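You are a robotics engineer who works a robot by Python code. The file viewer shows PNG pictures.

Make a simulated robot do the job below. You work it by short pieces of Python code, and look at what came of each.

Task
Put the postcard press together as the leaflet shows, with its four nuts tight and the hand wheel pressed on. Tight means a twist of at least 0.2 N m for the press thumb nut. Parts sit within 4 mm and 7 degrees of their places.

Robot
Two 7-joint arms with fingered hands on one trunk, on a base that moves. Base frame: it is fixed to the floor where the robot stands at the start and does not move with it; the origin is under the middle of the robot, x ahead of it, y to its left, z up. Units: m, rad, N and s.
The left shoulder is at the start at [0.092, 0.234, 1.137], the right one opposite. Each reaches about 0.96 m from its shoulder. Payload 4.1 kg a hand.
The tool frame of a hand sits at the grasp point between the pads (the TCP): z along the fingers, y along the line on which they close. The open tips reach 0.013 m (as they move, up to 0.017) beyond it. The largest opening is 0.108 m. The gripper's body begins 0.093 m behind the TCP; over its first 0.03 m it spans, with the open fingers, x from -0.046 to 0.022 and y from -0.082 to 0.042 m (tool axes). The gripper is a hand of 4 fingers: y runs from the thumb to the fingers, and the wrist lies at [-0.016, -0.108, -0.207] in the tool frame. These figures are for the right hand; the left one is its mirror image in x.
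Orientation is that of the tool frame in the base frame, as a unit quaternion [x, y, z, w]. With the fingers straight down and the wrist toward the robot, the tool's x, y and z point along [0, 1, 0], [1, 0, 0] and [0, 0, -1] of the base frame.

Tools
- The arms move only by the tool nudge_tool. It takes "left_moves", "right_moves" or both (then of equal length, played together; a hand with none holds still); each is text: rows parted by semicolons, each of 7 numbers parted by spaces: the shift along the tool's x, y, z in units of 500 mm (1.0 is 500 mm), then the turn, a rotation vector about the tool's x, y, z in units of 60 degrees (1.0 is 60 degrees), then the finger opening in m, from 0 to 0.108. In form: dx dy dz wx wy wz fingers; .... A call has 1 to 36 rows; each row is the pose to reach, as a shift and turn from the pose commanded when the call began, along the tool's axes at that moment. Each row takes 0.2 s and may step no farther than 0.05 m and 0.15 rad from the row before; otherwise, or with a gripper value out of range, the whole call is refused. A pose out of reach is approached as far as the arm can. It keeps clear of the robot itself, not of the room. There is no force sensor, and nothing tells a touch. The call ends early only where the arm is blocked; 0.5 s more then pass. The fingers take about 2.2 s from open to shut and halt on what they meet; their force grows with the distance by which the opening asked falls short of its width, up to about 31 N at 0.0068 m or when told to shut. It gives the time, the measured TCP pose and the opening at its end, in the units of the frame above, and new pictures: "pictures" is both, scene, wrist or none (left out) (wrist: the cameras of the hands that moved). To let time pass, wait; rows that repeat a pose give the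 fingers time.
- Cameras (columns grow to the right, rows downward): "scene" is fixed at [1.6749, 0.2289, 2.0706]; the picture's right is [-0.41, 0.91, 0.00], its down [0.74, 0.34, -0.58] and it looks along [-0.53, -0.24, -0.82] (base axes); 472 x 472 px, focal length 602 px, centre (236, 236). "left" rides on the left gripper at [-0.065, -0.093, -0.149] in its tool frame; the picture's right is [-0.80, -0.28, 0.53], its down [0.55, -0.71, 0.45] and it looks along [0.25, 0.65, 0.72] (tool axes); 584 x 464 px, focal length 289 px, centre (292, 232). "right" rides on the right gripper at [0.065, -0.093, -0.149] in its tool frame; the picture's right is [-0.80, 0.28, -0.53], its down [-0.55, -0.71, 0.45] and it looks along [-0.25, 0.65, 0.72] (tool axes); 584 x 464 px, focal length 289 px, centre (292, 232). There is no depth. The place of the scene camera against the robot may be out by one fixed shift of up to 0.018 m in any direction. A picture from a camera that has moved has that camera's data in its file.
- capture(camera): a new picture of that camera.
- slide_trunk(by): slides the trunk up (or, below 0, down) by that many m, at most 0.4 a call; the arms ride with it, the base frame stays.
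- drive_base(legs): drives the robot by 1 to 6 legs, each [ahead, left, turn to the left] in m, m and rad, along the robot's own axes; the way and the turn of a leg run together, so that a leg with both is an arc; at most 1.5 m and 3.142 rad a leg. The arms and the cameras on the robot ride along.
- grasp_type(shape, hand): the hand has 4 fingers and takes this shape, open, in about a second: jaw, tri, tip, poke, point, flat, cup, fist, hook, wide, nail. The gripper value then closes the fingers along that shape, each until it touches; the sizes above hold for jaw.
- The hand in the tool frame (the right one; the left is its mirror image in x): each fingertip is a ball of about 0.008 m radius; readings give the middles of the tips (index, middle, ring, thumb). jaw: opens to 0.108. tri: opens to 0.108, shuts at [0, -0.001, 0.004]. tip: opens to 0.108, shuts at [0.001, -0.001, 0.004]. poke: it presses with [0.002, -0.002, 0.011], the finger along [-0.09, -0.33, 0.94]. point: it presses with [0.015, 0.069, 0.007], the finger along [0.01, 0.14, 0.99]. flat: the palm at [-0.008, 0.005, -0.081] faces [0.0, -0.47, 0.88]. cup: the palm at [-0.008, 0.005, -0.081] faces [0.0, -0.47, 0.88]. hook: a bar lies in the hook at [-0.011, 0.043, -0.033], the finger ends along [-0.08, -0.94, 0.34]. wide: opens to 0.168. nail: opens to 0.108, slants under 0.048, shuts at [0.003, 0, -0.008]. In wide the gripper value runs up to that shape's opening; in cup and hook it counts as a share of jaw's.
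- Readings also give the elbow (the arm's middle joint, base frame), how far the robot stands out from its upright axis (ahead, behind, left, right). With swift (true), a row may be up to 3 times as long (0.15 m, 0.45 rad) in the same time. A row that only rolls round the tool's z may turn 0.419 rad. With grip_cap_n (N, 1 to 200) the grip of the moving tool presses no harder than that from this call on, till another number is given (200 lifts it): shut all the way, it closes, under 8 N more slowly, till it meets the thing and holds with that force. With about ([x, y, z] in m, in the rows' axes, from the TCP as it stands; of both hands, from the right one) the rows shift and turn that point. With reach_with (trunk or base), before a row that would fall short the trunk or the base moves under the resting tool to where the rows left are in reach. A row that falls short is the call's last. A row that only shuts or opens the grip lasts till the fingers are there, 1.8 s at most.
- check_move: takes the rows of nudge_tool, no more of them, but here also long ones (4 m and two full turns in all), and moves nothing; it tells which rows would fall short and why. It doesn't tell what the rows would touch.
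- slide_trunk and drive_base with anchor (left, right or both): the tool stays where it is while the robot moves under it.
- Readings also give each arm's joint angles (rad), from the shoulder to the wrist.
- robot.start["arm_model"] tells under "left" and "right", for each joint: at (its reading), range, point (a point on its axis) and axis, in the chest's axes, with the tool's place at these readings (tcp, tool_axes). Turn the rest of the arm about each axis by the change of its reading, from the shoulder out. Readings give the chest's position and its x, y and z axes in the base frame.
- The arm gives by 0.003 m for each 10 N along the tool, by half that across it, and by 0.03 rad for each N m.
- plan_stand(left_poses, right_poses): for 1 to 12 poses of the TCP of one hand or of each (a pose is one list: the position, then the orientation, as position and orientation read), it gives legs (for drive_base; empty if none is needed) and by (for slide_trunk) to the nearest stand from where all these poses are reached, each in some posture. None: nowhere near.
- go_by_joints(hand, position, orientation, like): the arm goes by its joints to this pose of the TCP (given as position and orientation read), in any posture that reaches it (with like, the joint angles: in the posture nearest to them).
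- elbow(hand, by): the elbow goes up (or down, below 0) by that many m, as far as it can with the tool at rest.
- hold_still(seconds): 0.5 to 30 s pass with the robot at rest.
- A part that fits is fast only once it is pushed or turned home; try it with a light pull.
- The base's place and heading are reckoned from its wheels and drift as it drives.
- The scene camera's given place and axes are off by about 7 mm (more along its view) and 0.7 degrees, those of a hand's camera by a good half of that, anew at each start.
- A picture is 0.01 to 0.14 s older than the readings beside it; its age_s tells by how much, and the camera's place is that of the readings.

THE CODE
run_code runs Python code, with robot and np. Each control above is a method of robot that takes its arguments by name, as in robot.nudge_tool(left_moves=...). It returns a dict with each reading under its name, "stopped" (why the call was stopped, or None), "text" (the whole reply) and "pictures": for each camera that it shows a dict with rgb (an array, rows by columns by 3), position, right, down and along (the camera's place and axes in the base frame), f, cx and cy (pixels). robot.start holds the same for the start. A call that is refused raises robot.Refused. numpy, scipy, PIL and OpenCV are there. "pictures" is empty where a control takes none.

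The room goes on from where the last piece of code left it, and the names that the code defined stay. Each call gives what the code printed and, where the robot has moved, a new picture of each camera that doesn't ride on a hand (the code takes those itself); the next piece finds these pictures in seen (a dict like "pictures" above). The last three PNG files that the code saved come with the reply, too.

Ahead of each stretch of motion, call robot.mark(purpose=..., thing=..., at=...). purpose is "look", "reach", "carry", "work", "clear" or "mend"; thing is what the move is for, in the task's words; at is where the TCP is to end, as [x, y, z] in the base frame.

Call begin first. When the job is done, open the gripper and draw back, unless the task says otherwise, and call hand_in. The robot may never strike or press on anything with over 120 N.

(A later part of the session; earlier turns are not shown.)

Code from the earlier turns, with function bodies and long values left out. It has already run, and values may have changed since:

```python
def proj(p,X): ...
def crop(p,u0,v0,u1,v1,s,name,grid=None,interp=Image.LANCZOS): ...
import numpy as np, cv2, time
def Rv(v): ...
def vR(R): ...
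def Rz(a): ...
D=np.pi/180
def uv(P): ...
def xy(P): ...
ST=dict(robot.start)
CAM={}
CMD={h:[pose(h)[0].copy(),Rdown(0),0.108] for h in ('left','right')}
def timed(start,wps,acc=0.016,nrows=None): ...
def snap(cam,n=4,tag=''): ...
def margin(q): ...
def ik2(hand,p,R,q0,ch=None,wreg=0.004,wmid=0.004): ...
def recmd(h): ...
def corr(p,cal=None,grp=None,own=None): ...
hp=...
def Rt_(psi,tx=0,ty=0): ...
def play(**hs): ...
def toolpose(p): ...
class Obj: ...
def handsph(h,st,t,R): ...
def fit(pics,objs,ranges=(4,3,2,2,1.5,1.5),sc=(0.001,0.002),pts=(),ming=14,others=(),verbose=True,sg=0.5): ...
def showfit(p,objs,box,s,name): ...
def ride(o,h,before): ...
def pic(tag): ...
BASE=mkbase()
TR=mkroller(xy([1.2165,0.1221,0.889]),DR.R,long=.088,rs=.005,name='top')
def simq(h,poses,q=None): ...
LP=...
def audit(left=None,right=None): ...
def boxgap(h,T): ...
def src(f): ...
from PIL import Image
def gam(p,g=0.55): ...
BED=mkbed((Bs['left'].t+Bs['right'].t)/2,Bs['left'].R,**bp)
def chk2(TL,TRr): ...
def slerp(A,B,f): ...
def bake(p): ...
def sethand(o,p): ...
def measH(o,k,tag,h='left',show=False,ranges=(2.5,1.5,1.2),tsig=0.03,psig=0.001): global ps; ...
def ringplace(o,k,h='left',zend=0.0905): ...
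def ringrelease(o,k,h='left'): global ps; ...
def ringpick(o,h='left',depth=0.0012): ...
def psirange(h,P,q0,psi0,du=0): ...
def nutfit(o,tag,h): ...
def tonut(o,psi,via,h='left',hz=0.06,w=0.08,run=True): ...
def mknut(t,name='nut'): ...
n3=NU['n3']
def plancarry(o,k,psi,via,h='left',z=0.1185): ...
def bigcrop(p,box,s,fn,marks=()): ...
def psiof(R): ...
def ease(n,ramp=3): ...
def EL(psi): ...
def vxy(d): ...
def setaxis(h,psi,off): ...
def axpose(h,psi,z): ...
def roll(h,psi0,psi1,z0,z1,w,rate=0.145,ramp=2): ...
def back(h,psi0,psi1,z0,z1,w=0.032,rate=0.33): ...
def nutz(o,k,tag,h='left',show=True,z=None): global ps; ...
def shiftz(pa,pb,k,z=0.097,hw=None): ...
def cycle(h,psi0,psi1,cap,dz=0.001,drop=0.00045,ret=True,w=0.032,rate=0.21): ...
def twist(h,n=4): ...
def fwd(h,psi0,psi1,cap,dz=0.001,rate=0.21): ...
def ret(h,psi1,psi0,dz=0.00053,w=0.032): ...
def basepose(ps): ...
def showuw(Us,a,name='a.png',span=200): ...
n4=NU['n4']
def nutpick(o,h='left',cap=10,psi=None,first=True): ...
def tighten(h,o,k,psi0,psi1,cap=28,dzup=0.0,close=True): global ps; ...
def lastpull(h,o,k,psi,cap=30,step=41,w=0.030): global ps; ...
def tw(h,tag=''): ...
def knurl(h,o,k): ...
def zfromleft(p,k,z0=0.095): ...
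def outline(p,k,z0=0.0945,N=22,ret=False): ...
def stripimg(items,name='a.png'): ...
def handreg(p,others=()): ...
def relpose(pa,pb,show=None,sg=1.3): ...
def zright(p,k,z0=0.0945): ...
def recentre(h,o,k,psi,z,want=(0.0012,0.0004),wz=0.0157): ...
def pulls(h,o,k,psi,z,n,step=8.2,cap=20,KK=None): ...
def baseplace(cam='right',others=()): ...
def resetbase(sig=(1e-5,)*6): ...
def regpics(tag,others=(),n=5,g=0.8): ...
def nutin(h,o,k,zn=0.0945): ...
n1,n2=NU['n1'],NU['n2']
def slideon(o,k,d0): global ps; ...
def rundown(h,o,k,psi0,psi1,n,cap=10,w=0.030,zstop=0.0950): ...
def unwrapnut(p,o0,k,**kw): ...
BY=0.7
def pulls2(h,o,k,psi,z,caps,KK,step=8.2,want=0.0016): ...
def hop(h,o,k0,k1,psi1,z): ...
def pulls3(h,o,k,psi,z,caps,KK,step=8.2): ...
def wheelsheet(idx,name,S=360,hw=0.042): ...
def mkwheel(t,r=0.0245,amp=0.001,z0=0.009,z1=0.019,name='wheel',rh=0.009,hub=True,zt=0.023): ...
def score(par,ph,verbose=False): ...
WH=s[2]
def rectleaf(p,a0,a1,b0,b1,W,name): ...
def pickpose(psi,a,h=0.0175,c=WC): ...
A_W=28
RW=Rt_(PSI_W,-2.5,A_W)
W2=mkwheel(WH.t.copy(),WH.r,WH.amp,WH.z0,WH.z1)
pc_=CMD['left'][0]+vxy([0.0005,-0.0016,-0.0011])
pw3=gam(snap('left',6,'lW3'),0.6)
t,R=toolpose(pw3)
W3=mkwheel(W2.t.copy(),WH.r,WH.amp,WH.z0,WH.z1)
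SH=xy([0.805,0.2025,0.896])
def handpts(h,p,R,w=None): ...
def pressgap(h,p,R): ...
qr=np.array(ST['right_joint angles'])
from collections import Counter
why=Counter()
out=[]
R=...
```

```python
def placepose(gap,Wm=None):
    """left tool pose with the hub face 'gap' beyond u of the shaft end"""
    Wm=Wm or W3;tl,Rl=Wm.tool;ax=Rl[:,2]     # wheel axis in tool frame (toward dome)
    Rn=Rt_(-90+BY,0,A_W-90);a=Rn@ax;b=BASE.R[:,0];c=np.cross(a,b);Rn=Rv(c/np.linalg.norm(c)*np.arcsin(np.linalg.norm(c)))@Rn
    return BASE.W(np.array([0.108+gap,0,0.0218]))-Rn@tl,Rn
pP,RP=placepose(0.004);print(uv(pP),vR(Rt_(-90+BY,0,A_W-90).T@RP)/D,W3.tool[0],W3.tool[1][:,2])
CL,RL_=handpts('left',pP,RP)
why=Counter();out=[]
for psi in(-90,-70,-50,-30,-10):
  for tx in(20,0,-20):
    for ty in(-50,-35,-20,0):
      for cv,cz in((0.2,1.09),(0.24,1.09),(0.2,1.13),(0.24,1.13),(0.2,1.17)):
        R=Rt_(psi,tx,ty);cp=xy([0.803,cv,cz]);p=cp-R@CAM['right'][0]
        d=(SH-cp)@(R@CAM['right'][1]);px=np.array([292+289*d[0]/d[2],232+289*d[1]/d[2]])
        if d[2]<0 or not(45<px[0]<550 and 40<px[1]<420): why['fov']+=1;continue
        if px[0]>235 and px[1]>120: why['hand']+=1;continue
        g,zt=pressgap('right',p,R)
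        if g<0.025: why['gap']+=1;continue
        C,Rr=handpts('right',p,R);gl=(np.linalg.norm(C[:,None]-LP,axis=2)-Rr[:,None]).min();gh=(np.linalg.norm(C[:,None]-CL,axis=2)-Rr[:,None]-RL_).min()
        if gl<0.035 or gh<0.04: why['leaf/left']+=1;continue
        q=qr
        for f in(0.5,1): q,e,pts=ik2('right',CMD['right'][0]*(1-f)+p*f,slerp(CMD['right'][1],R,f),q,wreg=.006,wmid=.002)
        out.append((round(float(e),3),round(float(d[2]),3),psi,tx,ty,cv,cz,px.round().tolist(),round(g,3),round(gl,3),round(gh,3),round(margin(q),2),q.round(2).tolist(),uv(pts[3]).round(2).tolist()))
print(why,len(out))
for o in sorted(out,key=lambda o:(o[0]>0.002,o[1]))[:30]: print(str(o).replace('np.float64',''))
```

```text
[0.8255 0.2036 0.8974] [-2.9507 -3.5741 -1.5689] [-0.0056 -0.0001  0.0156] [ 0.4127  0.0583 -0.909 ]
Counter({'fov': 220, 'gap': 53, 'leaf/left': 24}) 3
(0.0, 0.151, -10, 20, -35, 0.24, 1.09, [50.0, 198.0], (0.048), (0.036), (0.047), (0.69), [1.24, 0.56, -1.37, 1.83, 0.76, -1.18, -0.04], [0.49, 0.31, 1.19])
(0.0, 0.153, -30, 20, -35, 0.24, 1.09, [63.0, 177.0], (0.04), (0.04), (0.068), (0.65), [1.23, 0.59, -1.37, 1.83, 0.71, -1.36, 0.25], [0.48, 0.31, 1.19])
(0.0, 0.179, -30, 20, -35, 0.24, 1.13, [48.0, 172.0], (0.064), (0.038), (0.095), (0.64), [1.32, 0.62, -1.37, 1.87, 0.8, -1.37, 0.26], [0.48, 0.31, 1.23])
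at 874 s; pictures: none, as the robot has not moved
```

```python
out=[];camL=pP+RP@CAM['left'][0];rl=(SH-camL)/np.linalg.norm(SH-camL)
for psi in(-50,-35,-20,-5):
  for tx in(10,20,30,40):
    for ty in(-40,-30,-20):
      for cv,cz in((0.24,1.09),(0.26,1.09),(0.24,1.12),(0.26,1.12),(0.28,1.1)):
        R=Rt_(psi,tx,ty);cp=xy([0.803,cv,cz]);p=cp-R@CAM['right'][0]
        d=(SH-cp)@(R@CAM['right'][1]);px=np.array([292+289*d[0]/d[2],232+289*d[1]/d[2]])
        if d[2]<0 or not(65<px[0]<235 and 50<px[1]<410): continue
        g,zt=pressgap('right',p,R)
        if g<0.03: continue
        C,Rr=handpts('right',p,R);gl=(np.linalg.norm(C[:,None]-LP,axis=2)-Rr[:,None]).min();gh=(np.linalg.norm(C[:,None]-CL,axis=2)-Rr[:,None]-RL_).min()
        if gl<0.04 or gh<0.045: continue
        ang=np.degrees(np.arccos(rl@(SH-cp)/np.linalg.norm(SH-cp)))
        out.append((round(ang,1),round(float(d[2]),3),psi,tx,ty,cv,cz,px.round().tolist(),round(g,3),round(gl,3),round(gh,3),uv(p).round(3).tolist()))
for o in sorted(out,key=lambda o:-o[0])[:24]: print(str(o).replace('np.float64',''))
```

```text
((47.2), 0.174, -50, 30, -40, 0.24, 1.12, [94.0, 94.0], (0.04), (0.042), (0.107), [0.72, 0.112, 1.011])
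((47.2), 0.183, -50, 40, -40, 0.24, 1.12, [155.0, 68.0], (0.031), (0.054), (0.096), [0.707, 0.127, 1.005])
((47.2), 0.182, -35, 20, -30, 0.24, 1.12, [80.0, 191.0], (0.041), (0.044), (0.08), [0.773, 0.102, 0.997])
((47.2), 0.176, -35, 30, -40, 0.24, 1.12, [92.0, 110.0], (0.044), (0.048), (0.09), [0.756, 0.095, 1.011])
((47.2), 0.186, -35, 40, -40, 0.24, 1.12, [151.0, 84.0], (0.032), (0.058), (0.08), [0.74, 0.107, 1.005])
((47.2), 0.18, -20, 10, -20, 0.24, 1.12, [78.0, 290.0], (0.034), (0.052), (0.051), [0.832, 0.11, 0.988])
((47.2), 0.181, -20, 20, -30, 0.24, 1.12, [75.0, 205.0], (0.05), (0.047), (0.066), [0.809, 0.098, 0.997])
((47.2), 0.177, -20, 30, -40, 0.24, 1.12, [84.0, 125.0], (0.063), (0.048), (0.076), [0.795, 0.088, 1.011])
((47.2), 0.194, -20, 30, -30, 0.24, 1.12, [128.0, 168.0], (0.043), (0.056), (0.055), [0.789, 0.106, 0.99])
((47.2), 0.187, -20, 40, -40, 0.24, 1.12, [144.0, 97.0], (0.041), (0.057), (0.065), [0.776, 0.095, 1.005])
((47.2), 0.175, -5, 30, -40, 0.24, 1.12, [72.0, 136.0], (0.073), (0.047), (0.058), [0.835, 0.091, 1.011])
((47.2), 0.186, -5, 40, -40, 0.24, 1.12, [133.0, 108.0], (0.069), (0.05), (0.05), [0.815, 0.093, 1.005])
((44.7), 0.177, -50, 20, -40, 0.26, 1.12, [70.0, 132.0], (0.04), (0.047), (0.111), [0.732, 0.118, 1.02])
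((44.7), 0.188, -50, 30, -40, 0.26, 1.12, [131.0, 104.0], (0.031), (0.06), (0.098), [0.72, 0.132, 1.011])
((44.7), 0.179, -35, 20, -40, 0.26, 1.12, [66.0, 156.0], (0.052), (0.052), (0.094), [0.771, 0.105, 1.02])
((44.7), 0.191, -35, 30, -40, 0.26, 1.12, [126.0, 127.0], (0.042), (0.066), (0.079), [0.756, 0.115, 1.011])
((44.7), 0.195, -20, 20, -30, 0.26, 1.12, [108.0, 220.0], (0.033), (0.065), (0.053), [0.809, 0.118, 0.997])
((44.7), 0.191, -20, 30, -40, 0.26, 1.12, [115.0, 147.0], (0.053), (0.065), (0.064), [0.795, 0.108, 1.011])
((44.7), 0.201, -20, 40, -40, 0.26, 1.12, [169.0, 121.0], (0.039), (0.074), (0.055), [0.776, 0.115, 1.005])
((44.7), 0.188, -5, 30, -40, 0.26, 1.12, [98.0, 163.0], (0.058), (0.065), (0.046), [0.835, 0.111, 1.011])
((43.8), 0.161, -35, 20, -40, 0.26, 1.09, [83.0, 162.0], (0.033), (0.061), (0.071), [0.771, 0.105, 0.99])
((43.8), 0.159, -20, 20, -40, 0.26, 1.09, [71.0, 186.0], (0.04), (0.049), (0.055), [0.812, 0.102, 0.99])
((41.9), 0.181, -20, 20, -40, 0.28, 1.1, [99.0, 202.0], (0.032), (0.07), (0.051), [0.812, 0.122, 1.0])
at 874 s; pictures: none, as the robot has not moved
```

```python
RO=Rt_(-20,30,-40);pO=xy([0.803,0.25,1.12])-RO@CAM['right'][0]
pr0=CMD['right'][0]
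wR=[dict(p=xy([0.40,0.185,1.03]),R=Rt_(-8,4,-5),v=0.035,om=0.1,r=0.05),dict(p=xy([0.60,0.165,1.065]),R=Rt_(-14,18,-24),v=0.035,om=0.1,r=0.05),dict(p=xy([0.76,0.115,1.045]),R=Rt_(-19,28,-38),v=0.03,om=0.1,r=0.02),dict(p=pO,R=RO,v=0.02,om=0.1)]
TRr=timed(CMD['right'],wR)
pQ,RQ=placepose(0.018);pl0=CMD['left'][0]
wL=[dict(p=pl0+[0,0,0.035],v=0.012,r=0.01),dict(p=xy([1.10,0.06,0.975]),R=slerp(RW,RQ,0.35),v=0.03,om=0.12,r=0.04),dict(p=xy([0.95,0.195,0.96]),R=slerp(RW,RQ,0.85),v=0.03,om=0.12,r=0.04),dict(p=pQ+vxy([0.025,0,0.008]),R=RQ,v=0.025,om=0.1,r=0.015),dict(p=pQ+[0,0,0.001],v=0.012)]
TL=timed(CMD['left'],wL);print(len(TL),len(TRr))
TRr=timed(CMD['right'],wR,nrows=len(TL))
audit(TL,TRr);chk2(TL,TRr)
print('right press gap',np.round([pressgap('right',p,R)[0] for p,R,w in TRr],3),'boxgap',boxgap('right',TRr))
print('left table gap',np.round([pressgap('left',p,R)[1] for p,R,w in TL],3),'boxgap',boxgap('left',TL))
Q=simq('left',TL)
for (q,e,pts) in Q[::3]+[Q[-1]]: print(q.round(2),uv(pts[3]).round(2),uv(pts[5]).round(2))
Hh=hp*[-1,1,1];print('hp min z',((Hh@RQ.T+pQ)[:,2]-0.8635).round(3))
```

```text
24 19
left ik err 0.0001 margin 0.47 end q [ 0.27  0.64 -0.89  1.94  0.14 -0.4   1.81] leaflet gap 0.086
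right ik err 0.0001 margin 0.28 end q [ 1.44  0.59 -1.54  1.87  0.86 -1.32  0.12] leaflet gap 0.055
arm gap 0.084
24 rows every row is in reach

right press gap [0.199 0.19  0.176 0.162 0.146 0.127 0.107 0.087 0.07  0.058 0.051 0.05  0.05  0.048 0.047 0.046 0.046 0.047 0.049 0.05  0.052 0.054 0.059 0.06 ] boxgap 0.05661033407669776
left table gap [0.014 0.026 0.04  0.052 0.059 0.066 0.074 0.082 0.088 0.088 0.086 0.085 0.083 0.082 0.081 0.08  0.079 0.072 0.061 0.045 0.028 0.017 0.013 0.011] boxgap 0.13164200173913276
[ 1.3   0.89 -2.1   0.94  0.31  0.61  0.62] [1.27 0.36 1.24] [1.26 0.06 1.08]
[ 1.29  0.98 -1.95  1.04  0.09  0.6   0.88] [1.3  0.38 1.25] [1.26 0.07 1.11]
[ 1.27  1.11 -1.85  1.27  0.06  0.53  1.2 ] [1.33 0.41 1.27] [1.25 0.11 1.13]
[ 1.19  1.21 -1.75  1.5   0.11  0.41  1.44] [1.36 0.44 1.27] [1.24 0.15 1.13]
[ 1.    1.24 -1.55  1.74  0.24  0.2   1.56] [1.38 0.47 1.23] [1.21 0.2  1.1 ]
[ 0.67  1.18 -1.21  1.94  0.3  -0.04  1.67] [1.38 0.51 1.16] [1.17 0.26 1.07]
[ 0.4   0.96 -0.97  2.02  0.23 -0.26  1.8 ] [1.35 0.55 1.05] [1.11 0.31 1.02]
[ 0.28  0.7  -0.89  1.96  0.15 -0.37  1.83] [1.28 0.57 0.97] [1.05 0.32 0.98]
[ 0.27  0.64 -0.89  1.94  0.14 -0.4   1.81] [1.26 0.57 0.96] [1.03 0.33 0.97]
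hp min z [-0.019  0.012  0.045 -0.019  0.012  0.045 -0.019  0.012  0.045  0.051  0.082  0.115  0.05   0.081  0.115  0.05   0.081  0.114  0.182  0.155  0.142  0.128
  0.155  0.167  0.151  0.105  0.084  0.06   0.105  0.126]
at 874 s; pictures: scene
```

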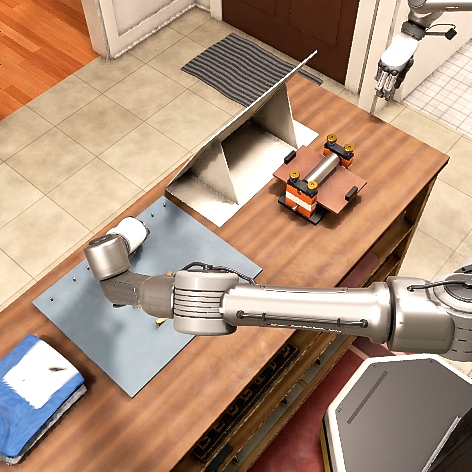

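```python
pQ,RQ=placepose(0.024)
wL=[dict(p=pl0+[0,0,0.035],v=0.012,r=0.01),dict(p=xy([1.10,0.06,0.975]),R=slerp(RW,RQ,0.35),v=0.03,om=0.12,r=0.04),dict(p=xy([0.95,0.195,0.965]),R=slerp(RW,RQ,0.85),v=0.03,om=0.12,r=0.04),dict(p=pQ+[0,0,0.02],R=RQ,v=0.022,om=0.1)]
TL=timed(CMD['left'],wL);TRr=timed(CMD['right'],wR,nrows=len(TL));print(len(TL),len(TRr),TL[-1][2])
robot.mark(purpose='carry',thing='hand wheel',at=[float(x) for x in placepose(-0.018)[0]])
b=recmd('left')
play(left=TL,right=TRr)
ride(W3,'left',b)
print(ST['left_fingertips'],uv(ST['left_elbow']),uv(ST['right_elbow']))
pl=gam(snap('left',6,'lW4'),0.7);pr=gam(snap('right',6,'rW4'),0.7)
Image.fromarray(pl['rgb']).resize((1168,928),Image.LANCZOS).save('a.png');Image.fromarray(pr['rgb']).resize((1168,928),Image.LANCZOS).save('b.png')
```

```text
24 24 0.0
left t=879.9 p [ 0.8674 -0.0102  0.9161] uv [0.8434 0.2027 0.9161] err mm [-2.3 -0.7 -1.3] rot mrad [-2.6  3.6  1.6] w 0.0428 q [0.19, 0.539, -0.719, 2.044, 0.374, -0.56, 1.484]
right t=879.9 p [ 0.7965 -0.1001  1.0119] uv [0.7967 0.0982 1.0119] err mm [ 1.8 -0.3  1.1] rot mrad [3.2 2.5 0.8] w 0.0395 q [1.511, 0.607, -1.607, 1.897, 0.888, -1.281, 0.171]
[[-0.0097, 0.0312, 0.0038], [0.0097, 0.0323, 0.0038], [0.0274, -0.0057, -0.0702], [0.0022, -0.0268, 0.003]] [1.2344 0.5804 0.9281] [0.4991 0.28   1.2753]
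at 880 s; pictures: scene, a.png, b.png
```

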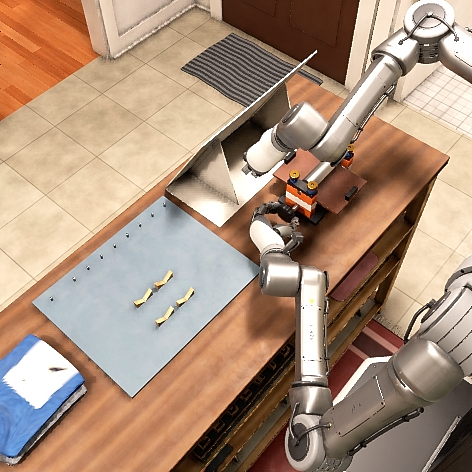

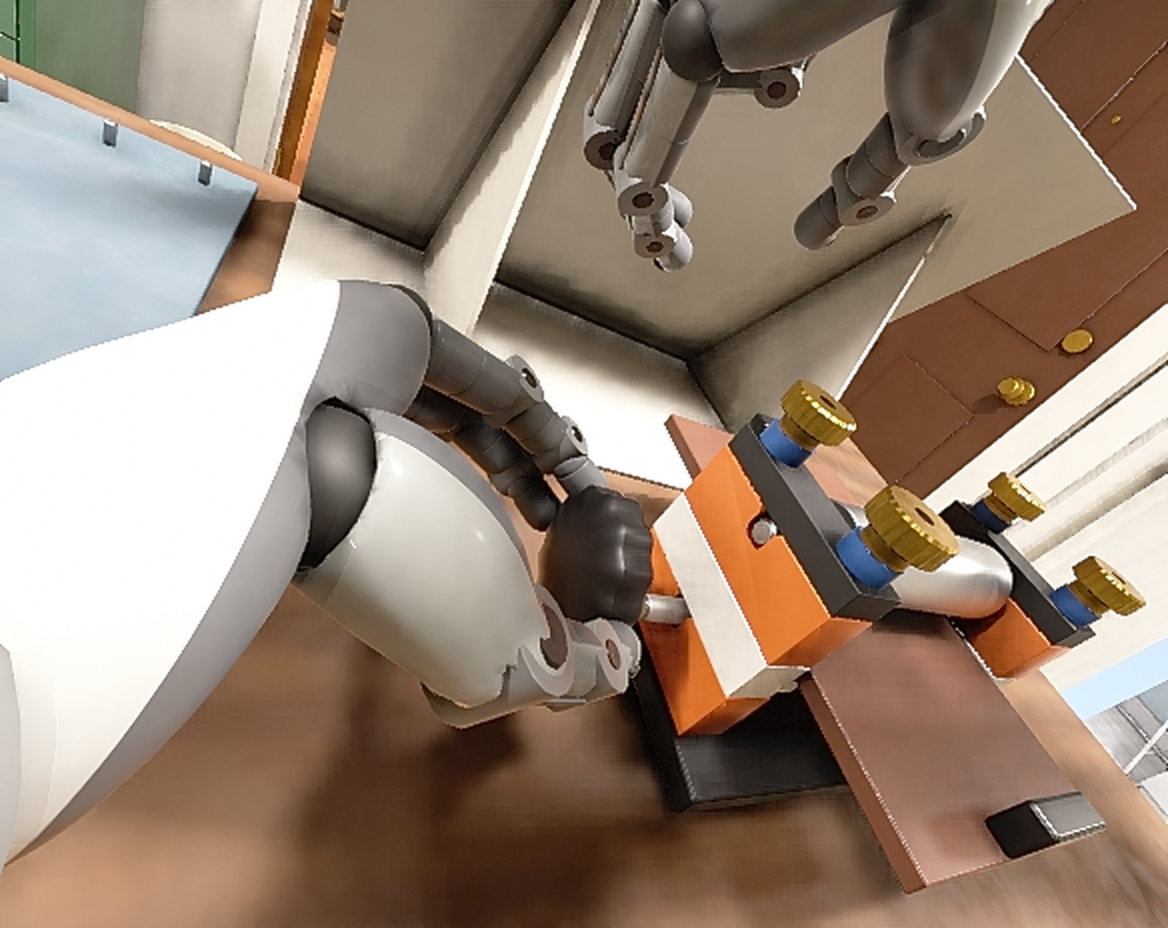

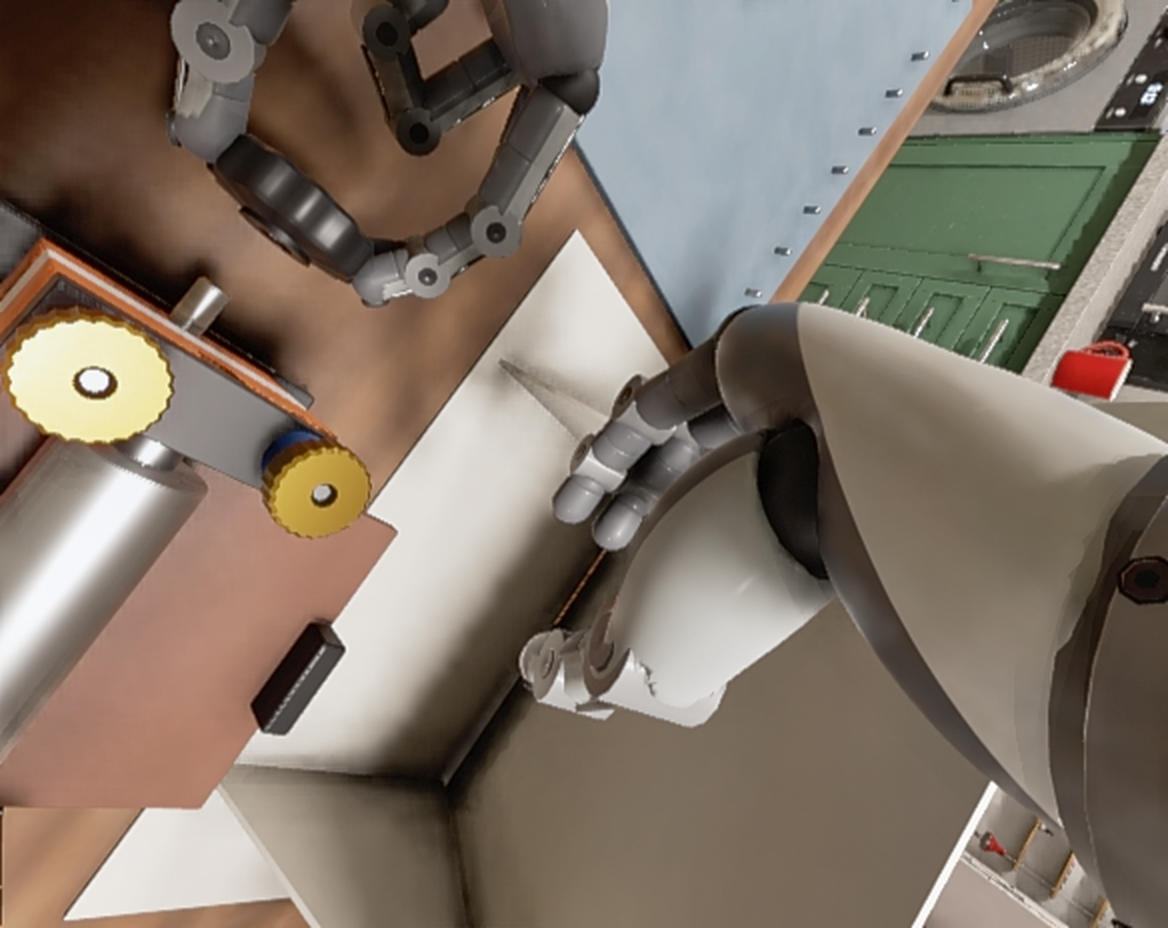

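```python
pl=gam(pic('lW4'),0.6);pr=gam(pic('rW4'),0.6)
showfit(pr,[W3,BASE],(70,50,210,190),8,'a.png');showfit(pl,[W3,BASE],(255,225,395,365),8,'b.png')
crop(pr,70,50,210,190,8,'c.png',grid=10)
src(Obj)
```

```text
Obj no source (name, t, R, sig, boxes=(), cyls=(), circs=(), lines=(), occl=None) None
at 880 s; pictures: a.png, b.png, c.png
```

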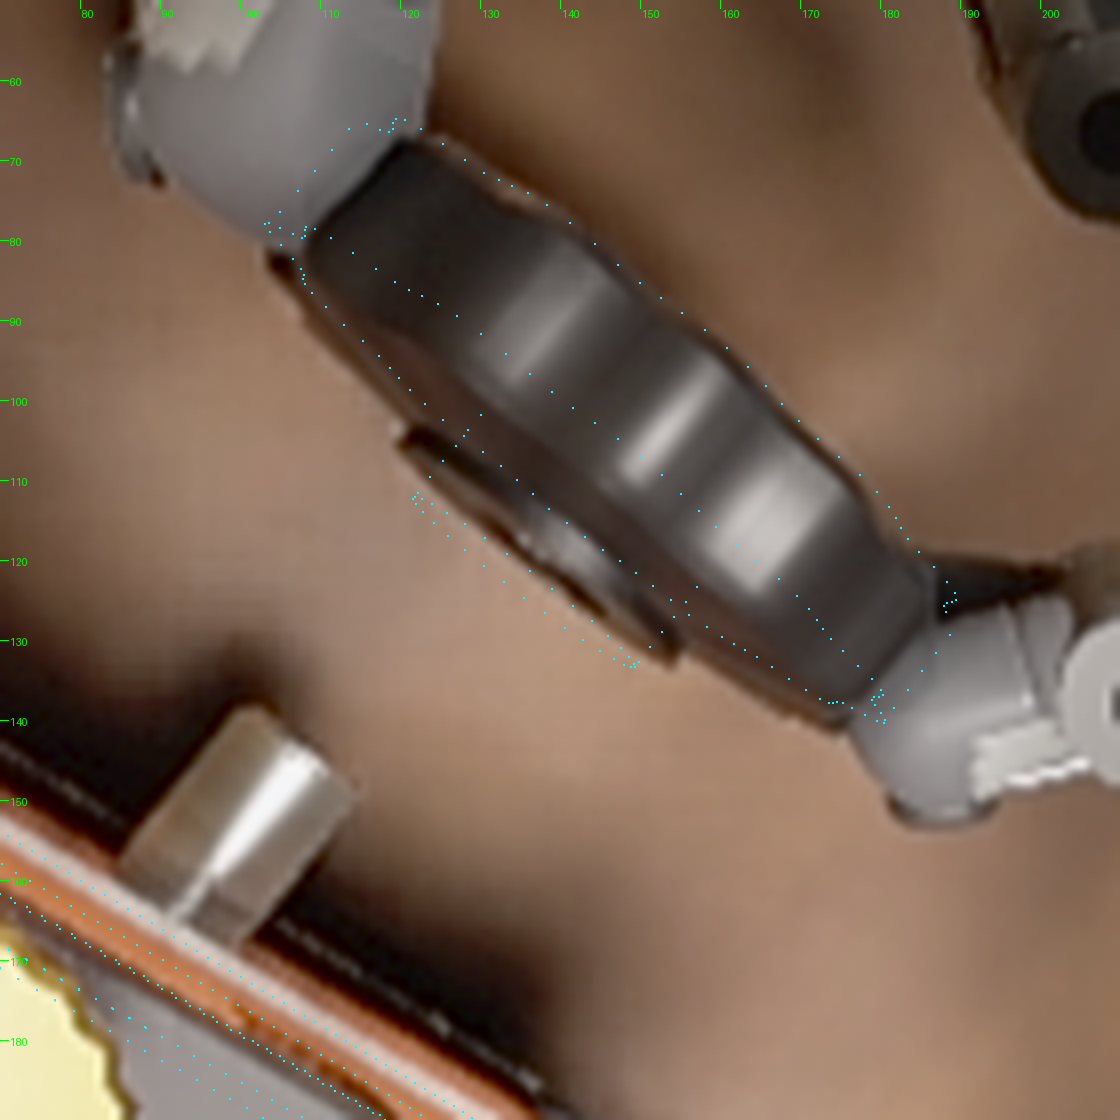

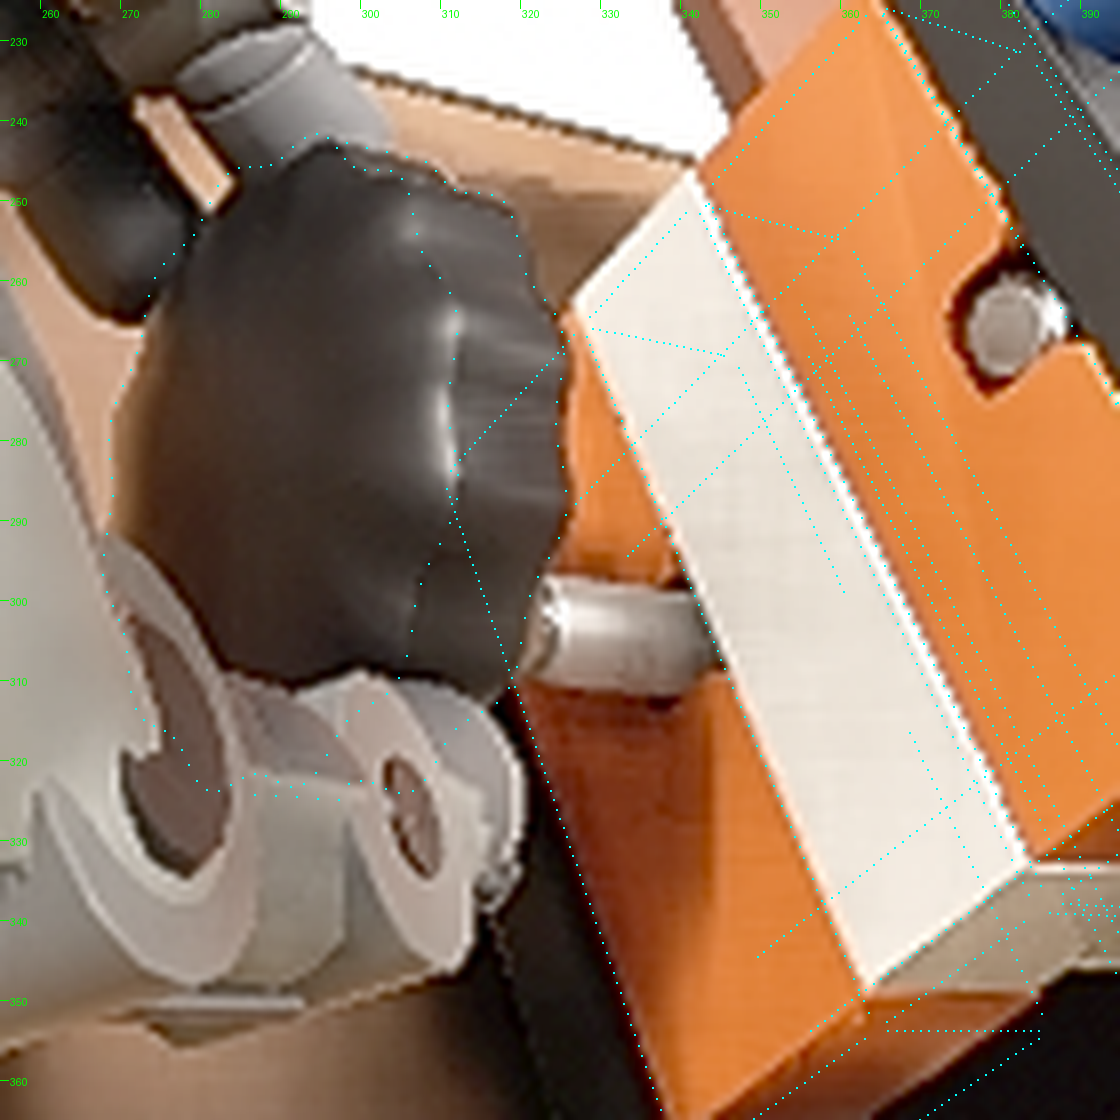

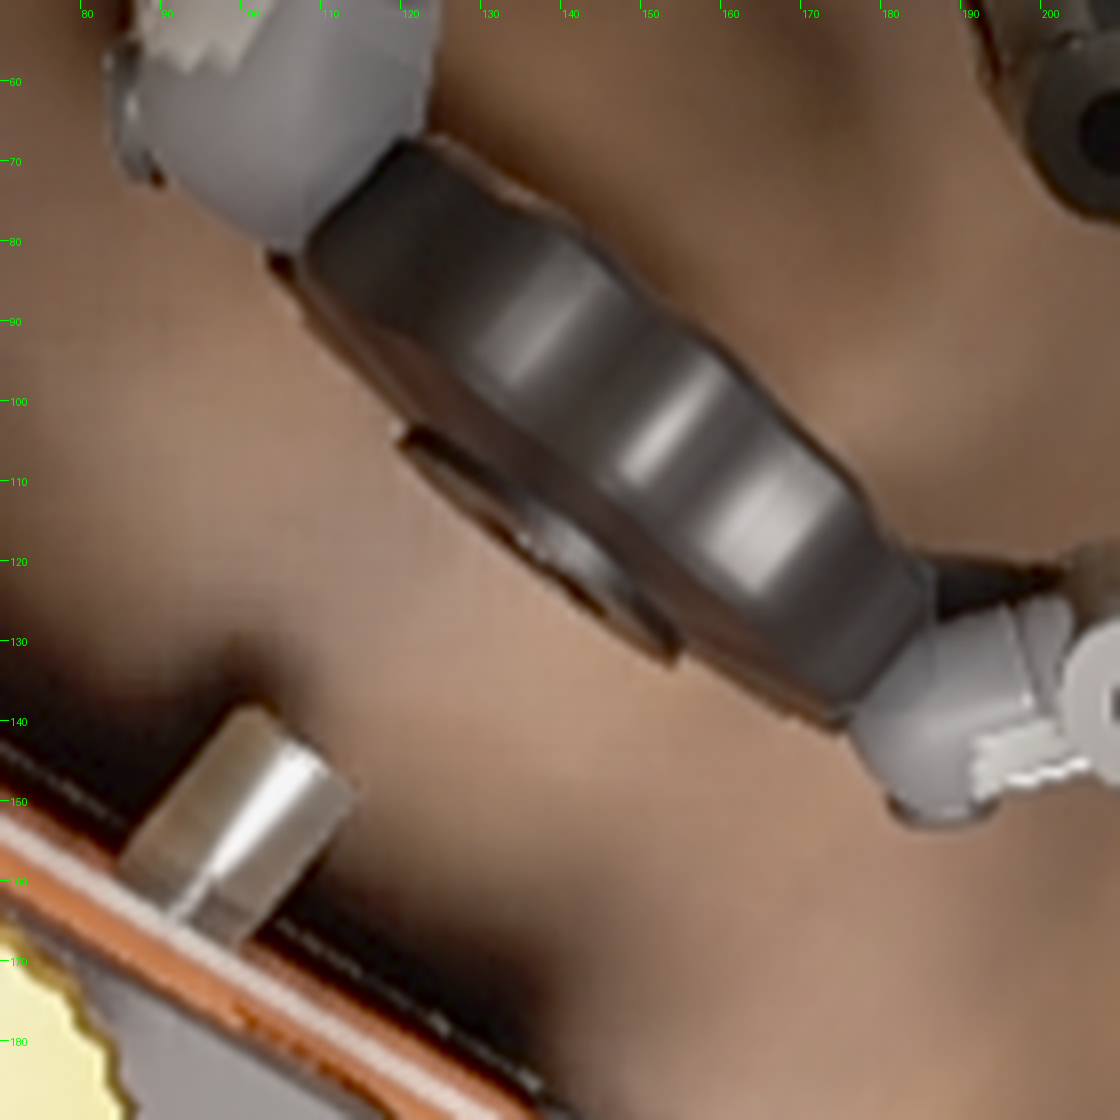

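```python
print([k for k in BASE.__dict__], len(BASE.boxes) if hasattr(BASE,'boxes') else None)
for k,v in BASE.__dict__.items():
    if k in('boxes','cyls','circs','lines','occl'): print(k,[np.round(np.array(x,dtype=object).tolist() if False else np.concatenate([np.ravel(y) for y in x if not isinstance(y,(str,type(None)))]).astype(float),4).tolist() for x in v])
def regW(tag,n=6,g=0.7,new=True):
    if new: snap('left',n,'l'+tag);snap('right',n,'r'+tag)
    pp=[gam(pic(c+tag),g) for c in 'lr'];tl={h:recmd(h) for h in CMD}
    for p in pp: p['tools']=tl;p.pop('own',None)
    resetbase([1e-5]*3+[1e-5,1e-5,1e-5])
    fit(pp,[BASE],ranges=(6,4,3,2,1.5,1.5),verbose=True,sc=(.002,.004),others=[W3])
    return pp
pp=regW('W4',new=False)
showfit(pp[0],[BASE],(300,170,584,464),4,'a.png');showfit(pp[1],[BASE],(0,90,230,410),4,'b.png')
```

```text
['name', 't', 'R', 'sig', 'boxes', 'cyls', 'circs', 'lines', 'occl', 'skip', 'kids'] 0
boxes []
cyls [[-0.0777, -0.026, 0.008, -0.0777, -0.026, 0.092, 0.0039], [-0.0777, 0.026, 0.008, -0.0777, 0.026, 0.092, 0.0039], [0.0777, -0.026, 0.008, 0.0777, -0.026, 0.092, 0.0039], [0.0777, 0.026, 0.008, 0.0777, 0.026, 0.092, 0.0039]]
circs []
lines []
occl [[-0.0887, -0.038, 0.0, -0.0667, 0.038, 0.0273], [0.0667, -0.038, 0.0, 0.0887, 0.038, 0.0273], [-0.057, -0.0122, 0.0096, 0.057, 0.0122, 0.034], [0.0667, -0.038, 0.0273, 0.0887, 0.038, 0.0473], [0.0593, -0.038, 0.0312, 0.0667, 0.038, 0.0384], [-0.0887, -0.038, 0.0273, -0.0667, 0.038, 0.0473], [-0.0667, -0.038, 0.0312, -0.0593, 0.038, 0.0384], [-0.0658, -0.0995, 0.04, 0.0652, 0.1005, 0.046], [-0.02, 0.0905, 0.046, 0.0194, 0.1005, 0.063], [-0.02, -0.0995, 0.046, 0.0194, -0.0895, 0.063], [0.0667, -0.038, 0.0473, 0.0887, 0.038, 0.0746], [-0.0887, -0.038, 0.0473, -0.0667, 0.038, 0.0746], [-0.058, -0.013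, 0.057, 0.058, 0.013, 0.083], [-0.058, -0.007, 0.053, 0.058, 0.007, 0.0865], [-0.058, -0.0168, 0.063, 0.058, 0.0168, 0.0765], [-0.0887, -0.038, 0.0765, -0.0667, 0.038, 0.0875], [0.0667, -0.038, 0.0763, 0.0887, 0.038, 0.0873], [0.0707, 0.019, 0.0875, 0.0847, 0.033, 0.0955], [0.0707, -0.033, 0.0875, 0.0847, -0.019, 0.0955], [-0.0847, 0.019, 0.0875, -0.0707, 0.033, 0.0955], [-0.0847, -0.033, 0.0875, -0.0707, -0.019, 0.0955]]
   lW4 base 940 med|r| 0.28 in 0.76;   rW4 base 461 med|r| 0.36 in 0.62;
   base t [0.697  0.2012 0.8742] moved [ 0. -0.  0.  0.  0.  0.] sd [0. 0. 0. 0. 0. 0.]
   own lW4 [-0.7  3.5 -1.7 -6.9 -0.5 -0.9]
   own rW4 [-1.9  0.4 -7.3  2.6 -2.3 -4.3]
at 880 s; pictures: a.png, b.png
```

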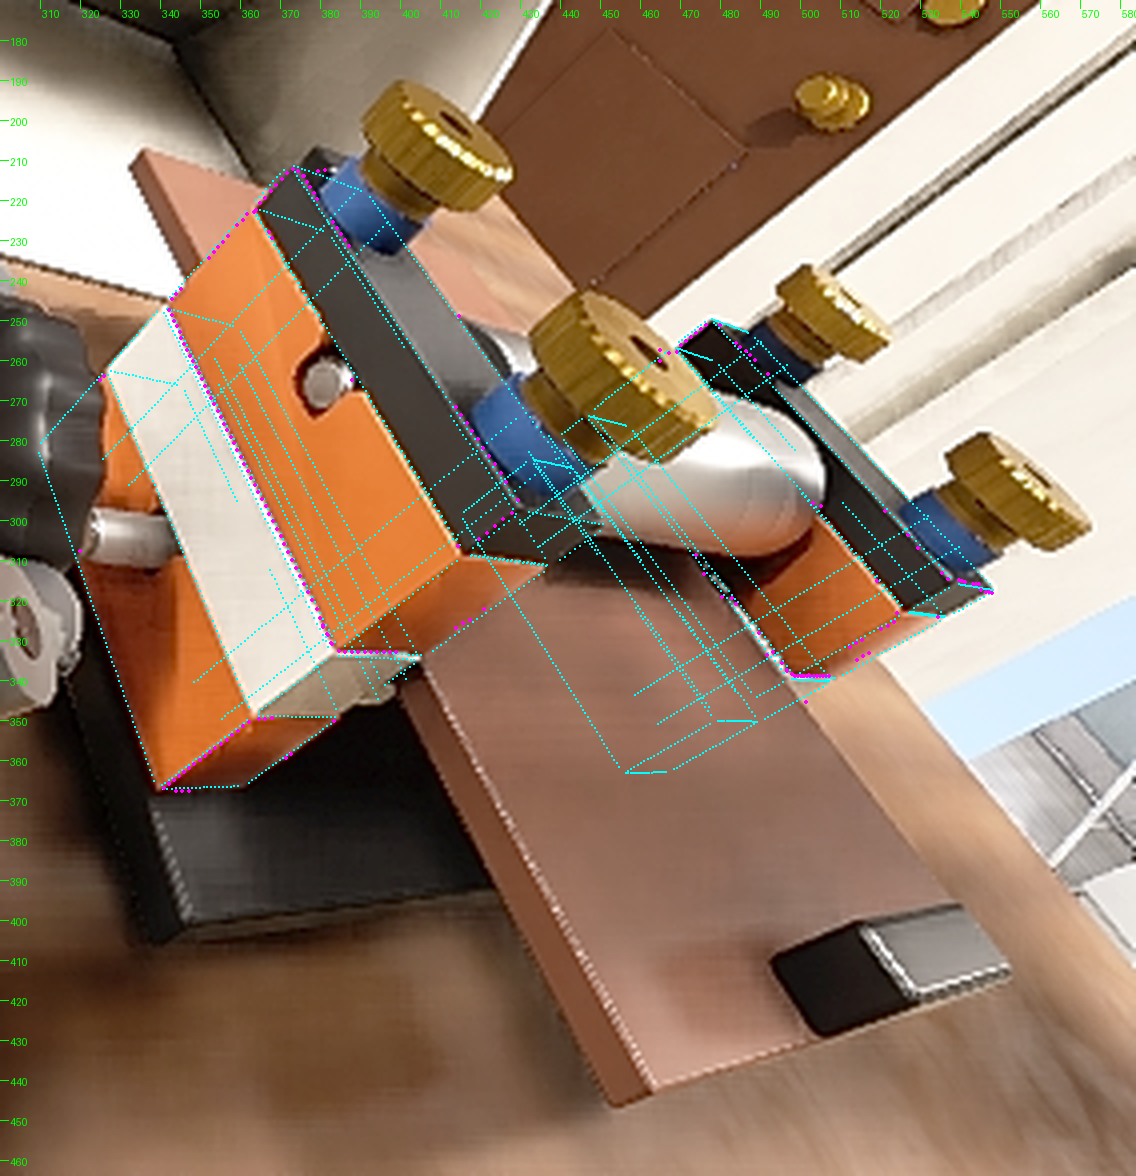

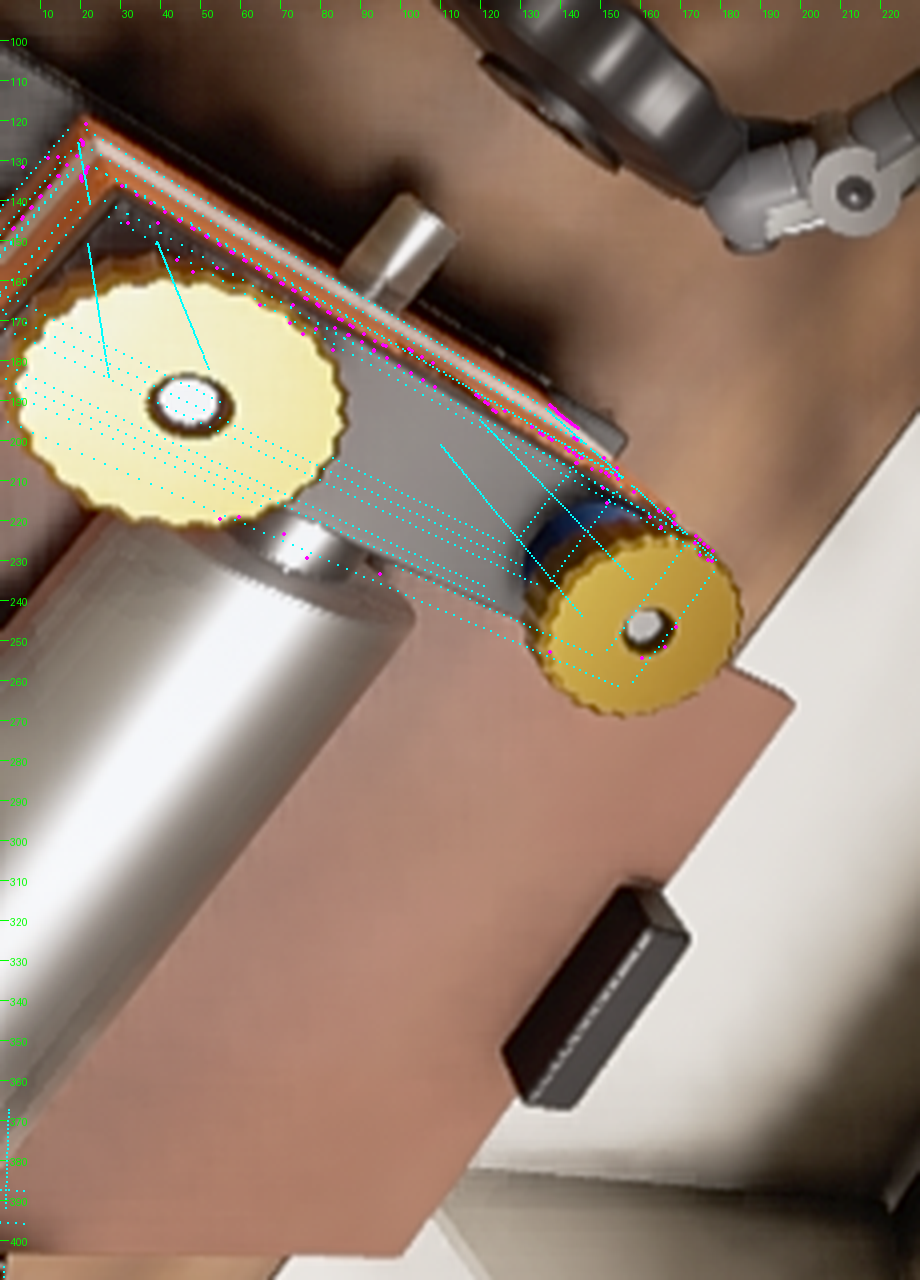

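```python
for o in (n1,n2,n3,n4,BED,TR):
    print(o.name,((o.t-BASE.t)@BASE.R*1000).round(1),(vR(BASE.R.T@o.R)/D).round(1),[k for k in o.__dict__])
    for k in('boxes','cyls','circs','lines'):
        v=getattr(o,k,None)
        if v and o in(n1,BED,TR): print('  ',k,str(v)[:600])
print([k.name for k in BASE.kids]);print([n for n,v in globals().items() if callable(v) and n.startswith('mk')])
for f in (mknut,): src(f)
```

```text
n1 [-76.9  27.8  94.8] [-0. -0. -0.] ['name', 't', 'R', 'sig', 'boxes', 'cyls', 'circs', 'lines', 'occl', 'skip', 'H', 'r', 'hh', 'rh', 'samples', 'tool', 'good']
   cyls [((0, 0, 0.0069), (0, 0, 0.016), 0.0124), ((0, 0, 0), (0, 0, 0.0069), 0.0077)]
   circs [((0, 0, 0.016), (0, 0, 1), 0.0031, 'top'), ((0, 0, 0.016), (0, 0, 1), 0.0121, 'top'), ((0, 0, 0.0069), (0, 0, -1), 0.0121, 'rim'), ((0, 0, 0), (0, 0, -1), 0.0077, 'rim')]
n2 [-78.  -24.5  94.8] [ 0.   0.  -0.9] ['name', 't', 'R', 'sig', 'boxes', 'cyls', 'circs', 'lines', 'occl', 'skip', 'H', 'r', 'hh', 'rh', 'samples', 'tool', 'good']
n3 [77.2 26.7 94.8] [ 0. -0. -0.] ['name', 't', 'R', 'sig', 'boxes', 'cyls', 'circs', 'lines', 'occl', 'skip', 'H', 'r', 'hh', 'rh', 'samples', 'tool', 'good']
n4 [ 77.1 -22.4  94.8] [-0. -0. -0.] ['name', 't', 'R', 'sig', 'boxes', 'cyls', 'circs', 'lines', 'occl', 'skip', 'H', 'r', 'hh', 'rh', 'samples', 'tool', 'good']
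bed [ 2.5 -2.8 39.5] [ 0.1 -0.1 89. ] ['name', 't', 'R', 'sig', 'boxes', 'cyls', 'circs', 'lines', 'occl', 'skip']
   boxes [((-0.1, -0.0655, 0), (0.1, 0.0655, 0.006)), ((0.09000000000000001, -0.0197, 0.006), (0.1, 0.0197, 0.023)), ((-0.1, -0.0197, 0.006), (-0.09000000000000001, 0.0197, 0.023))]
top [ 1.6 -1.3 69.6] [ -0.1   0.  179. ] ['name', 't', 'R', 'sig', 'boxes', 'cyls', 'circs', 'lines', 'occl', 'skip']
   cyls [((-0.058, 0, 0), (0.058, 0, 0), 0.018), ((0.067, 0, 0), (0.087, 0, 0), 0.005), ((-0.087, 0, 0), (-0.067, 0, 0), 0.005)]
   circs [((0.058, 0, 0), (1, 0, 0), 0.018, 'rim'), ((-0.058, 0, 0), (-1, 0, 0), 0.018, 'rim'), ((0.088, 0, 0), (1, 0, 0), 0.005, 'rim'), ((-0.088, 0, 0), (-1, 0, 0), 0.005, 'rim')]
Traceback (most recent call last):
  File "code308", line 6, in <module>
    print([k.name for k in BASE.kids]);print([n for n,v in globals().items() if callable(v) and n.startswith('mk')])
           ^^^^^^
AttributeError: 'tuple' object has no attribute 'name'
at 880 s; pictures: none, as the robot has not moved
```

```python
import copy
resetbase()
def place(o,loc,sig,R=None): o.t=BASE.W(np.array(loc,float));o.R=BASE.R@(np.eye(3) if R is None else R);o.sig=np.array(sig,float)
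for o,l in ((n1,(-.0777,.026)),(n2,(-.0777,-.026)),(n3,(.0777,.026)),(n4,(.0777,-.026))): place(o,(*l,0.095),[.0003,.0003,.0004,1e-4,1e-4,1e-4])
place(BED,(0,0,0.04),[.001,.002,.0003,1e-3,1e-3,.005],Rz(90*D));place(TR,(0,0,0.0696),[.001,.0005,.0005,1e-4,1e-3,1e-3])
SHF=Obj('shaft',BASE.W(np.array([0.108,0,0.0218])),BASE.R.copy(),(.002,.001,.001,1e-4,1e-4,1e-4),cyls=[((-0.017,0,0),(-0.001,0,0),0.005)],circs=[((0,0,0),(1,0,0),0.0047,'rim')],occl=[])
pl,pr=[gam(pic(c+'W4'),0.7) for c in 'lr'];tl={h:recmd(h) for h in CMD}
for p in(pl,pr): p['tools']=tl;p.pop('own',None)
A_=np.array
pts=[(pr,BASE,A_([.0777,.026,.111]),A_([47.5,191.3]),.5),(pr,BASE,A_([.0777,-.026,.111]),A_([162,247.]),.5),(pr,BASE,A_([.0655,-.1,.046]),A_([198.3,266.]),1.),(pr,BASE,A_([-.0655,-.1,.046]),A_([100.5,403.7]),1.),(pr,BASE,A_([.108,0,.0218]),A_([107.3,143.6]),1.5),(pr,BASE,A_([.0887,.038,0]),A_([20,118.7]),1.)]
fit([pr],[BASE],ranges=(0,0),sc=(.003,.005),pts=pts)
c=corr(pr)
for x in pts: print((proj(c,x[1].W(x[2]))-x[3]).round(1))
pr1=bake(pr);pl['own']=pp[0]['own'].copy();pl1=bake(pl)
for p in(pl1,pr1): p['tools']=tl
fit([pl1,pr1],[BASE,n1,n2,n3,n4,BED,TR,SHF],ranges=(2.5,2,1.5,1.5,1.2),sc=(.002,.004),others=[W3])
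for o in (n1,n2,n3,n4,BED,TR,SHF): print(o.name,((o.t-BASE.t)@BASE.R*1000).round(1))
showfit(pl1,[BASE,n1,n2,n3,n4,BED,TR,SHF],(300,170,584,464),4,'a.png');showfit(pr1,[BASE,n3,n4,BED,TR,SHF],(0,90,230,410),4,'b.png')
```

```text
base t [0.697  0.2012 0.8742] moved [ 0. -0. -0.  0.  0. -0.] sd [0. 0. 0. 0. 0. 0.]
   own rW4 [-2.8  2.8  1.8 -3.4 -3.9 -0.4]
[-0.1 -0.1]
[-0.1  0.3]
[ 0.6 -0.5]
[-0.2 -0.3]
[ 1.8 -1.9]
[0.2 0.4]
   lW4 base 902 med|r| 0.25 in 0.81;   lW4 n1 43 med|r| 0.22 in 1.00;   lW4 n2 45 med|r| 0.18 in 1.00;   lW4 n3 44 med|r| 0.37 in 0.80;   lW4 n4 43 med|r| 0.33 in 0.79;   lW4 top 12 med|r| 0.30 in 0.67;   lW4 shaft 32 med|r| 0.19 in 0.88;   rW4 base 555 med|r| 0.25 in 0.81;   rW4 n3 92 med|r| 0.63 in 0.49;   rW4 n4 113 med|r| 0.48 in 0.62;   rW4 top 12 med|r| 0.18 in 0.75;   rW4 shaft 29 med|r| 0.24 in 0.83;
   base t [0.697  0.2012 0.8742] moved [ 0. -0. -0.  0. -0.  0.] sd [0. 0. 0. 0. 0. 0.]
   n1 t [0.6189 0.2267 0.9694] moved [-0.1  0.5  0.2 -0.  -0.  -0. ] sd [0.3 0.1 0.1 0.1 0.1 0.1]
   n2 t [0.6194 0.1748 0.9696] moved [-0.3  0.6  0.4 -0.  -0.  -0. ] sd [0.3 0.2 0.1 0.1 0.1 0.1]
   n3 t [0.7745 0.229  0.9693] moved [ 0.1  0.9  0.1 -0.  -0.   0. ] sd [0.1 0.1 0.1 0.1 0.1 0.1]
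   n4 t [0.7747 0.1764 0.9695] moved [-0.3  0.3  0.3  0.  -0.   0. ] sd [0.1 0.1 0.1 0.1 0.1 0.1]
   bed t [0.697  0.2012 0.9142] moved [-0. -0. -0.  0.  0.  0.] sd [1.  2.  0.3 1.  1.  5. ]
   top t [0.6967 0.2011 0.9436] moved [-0.3 -0.1 -0.2 -0.   0.4 -0. ] sd [0.1 0.2 0.2 0.1 1.  1. ]
   shaft t [0.8029 0.2027 0.8955] moved [-2.1  0.2 -0.5  0.  -0.   0. ] sd [0.1 0.1 0.2 0.1 0.1 0.1]
   own lW4 [ 0.   0.2 -0.1 -0.9  0.2  0.3]
   own rW4 [ 1.9  1.   0.2 -1.7 10.2  0.3]
n1 [-77.8  26.5  95.2]
n2 [-78.  -25.4  95.4]
n3 [77.8 26.9 95.1]
n4 [ 77.4 -25.7  95.3]
bed [-0.  0. 40.]
top [-0.3 -0.1 69.4]
shaft [105.9   0.2  21.3]
at 880 s; pictures: a.png, b.png
```

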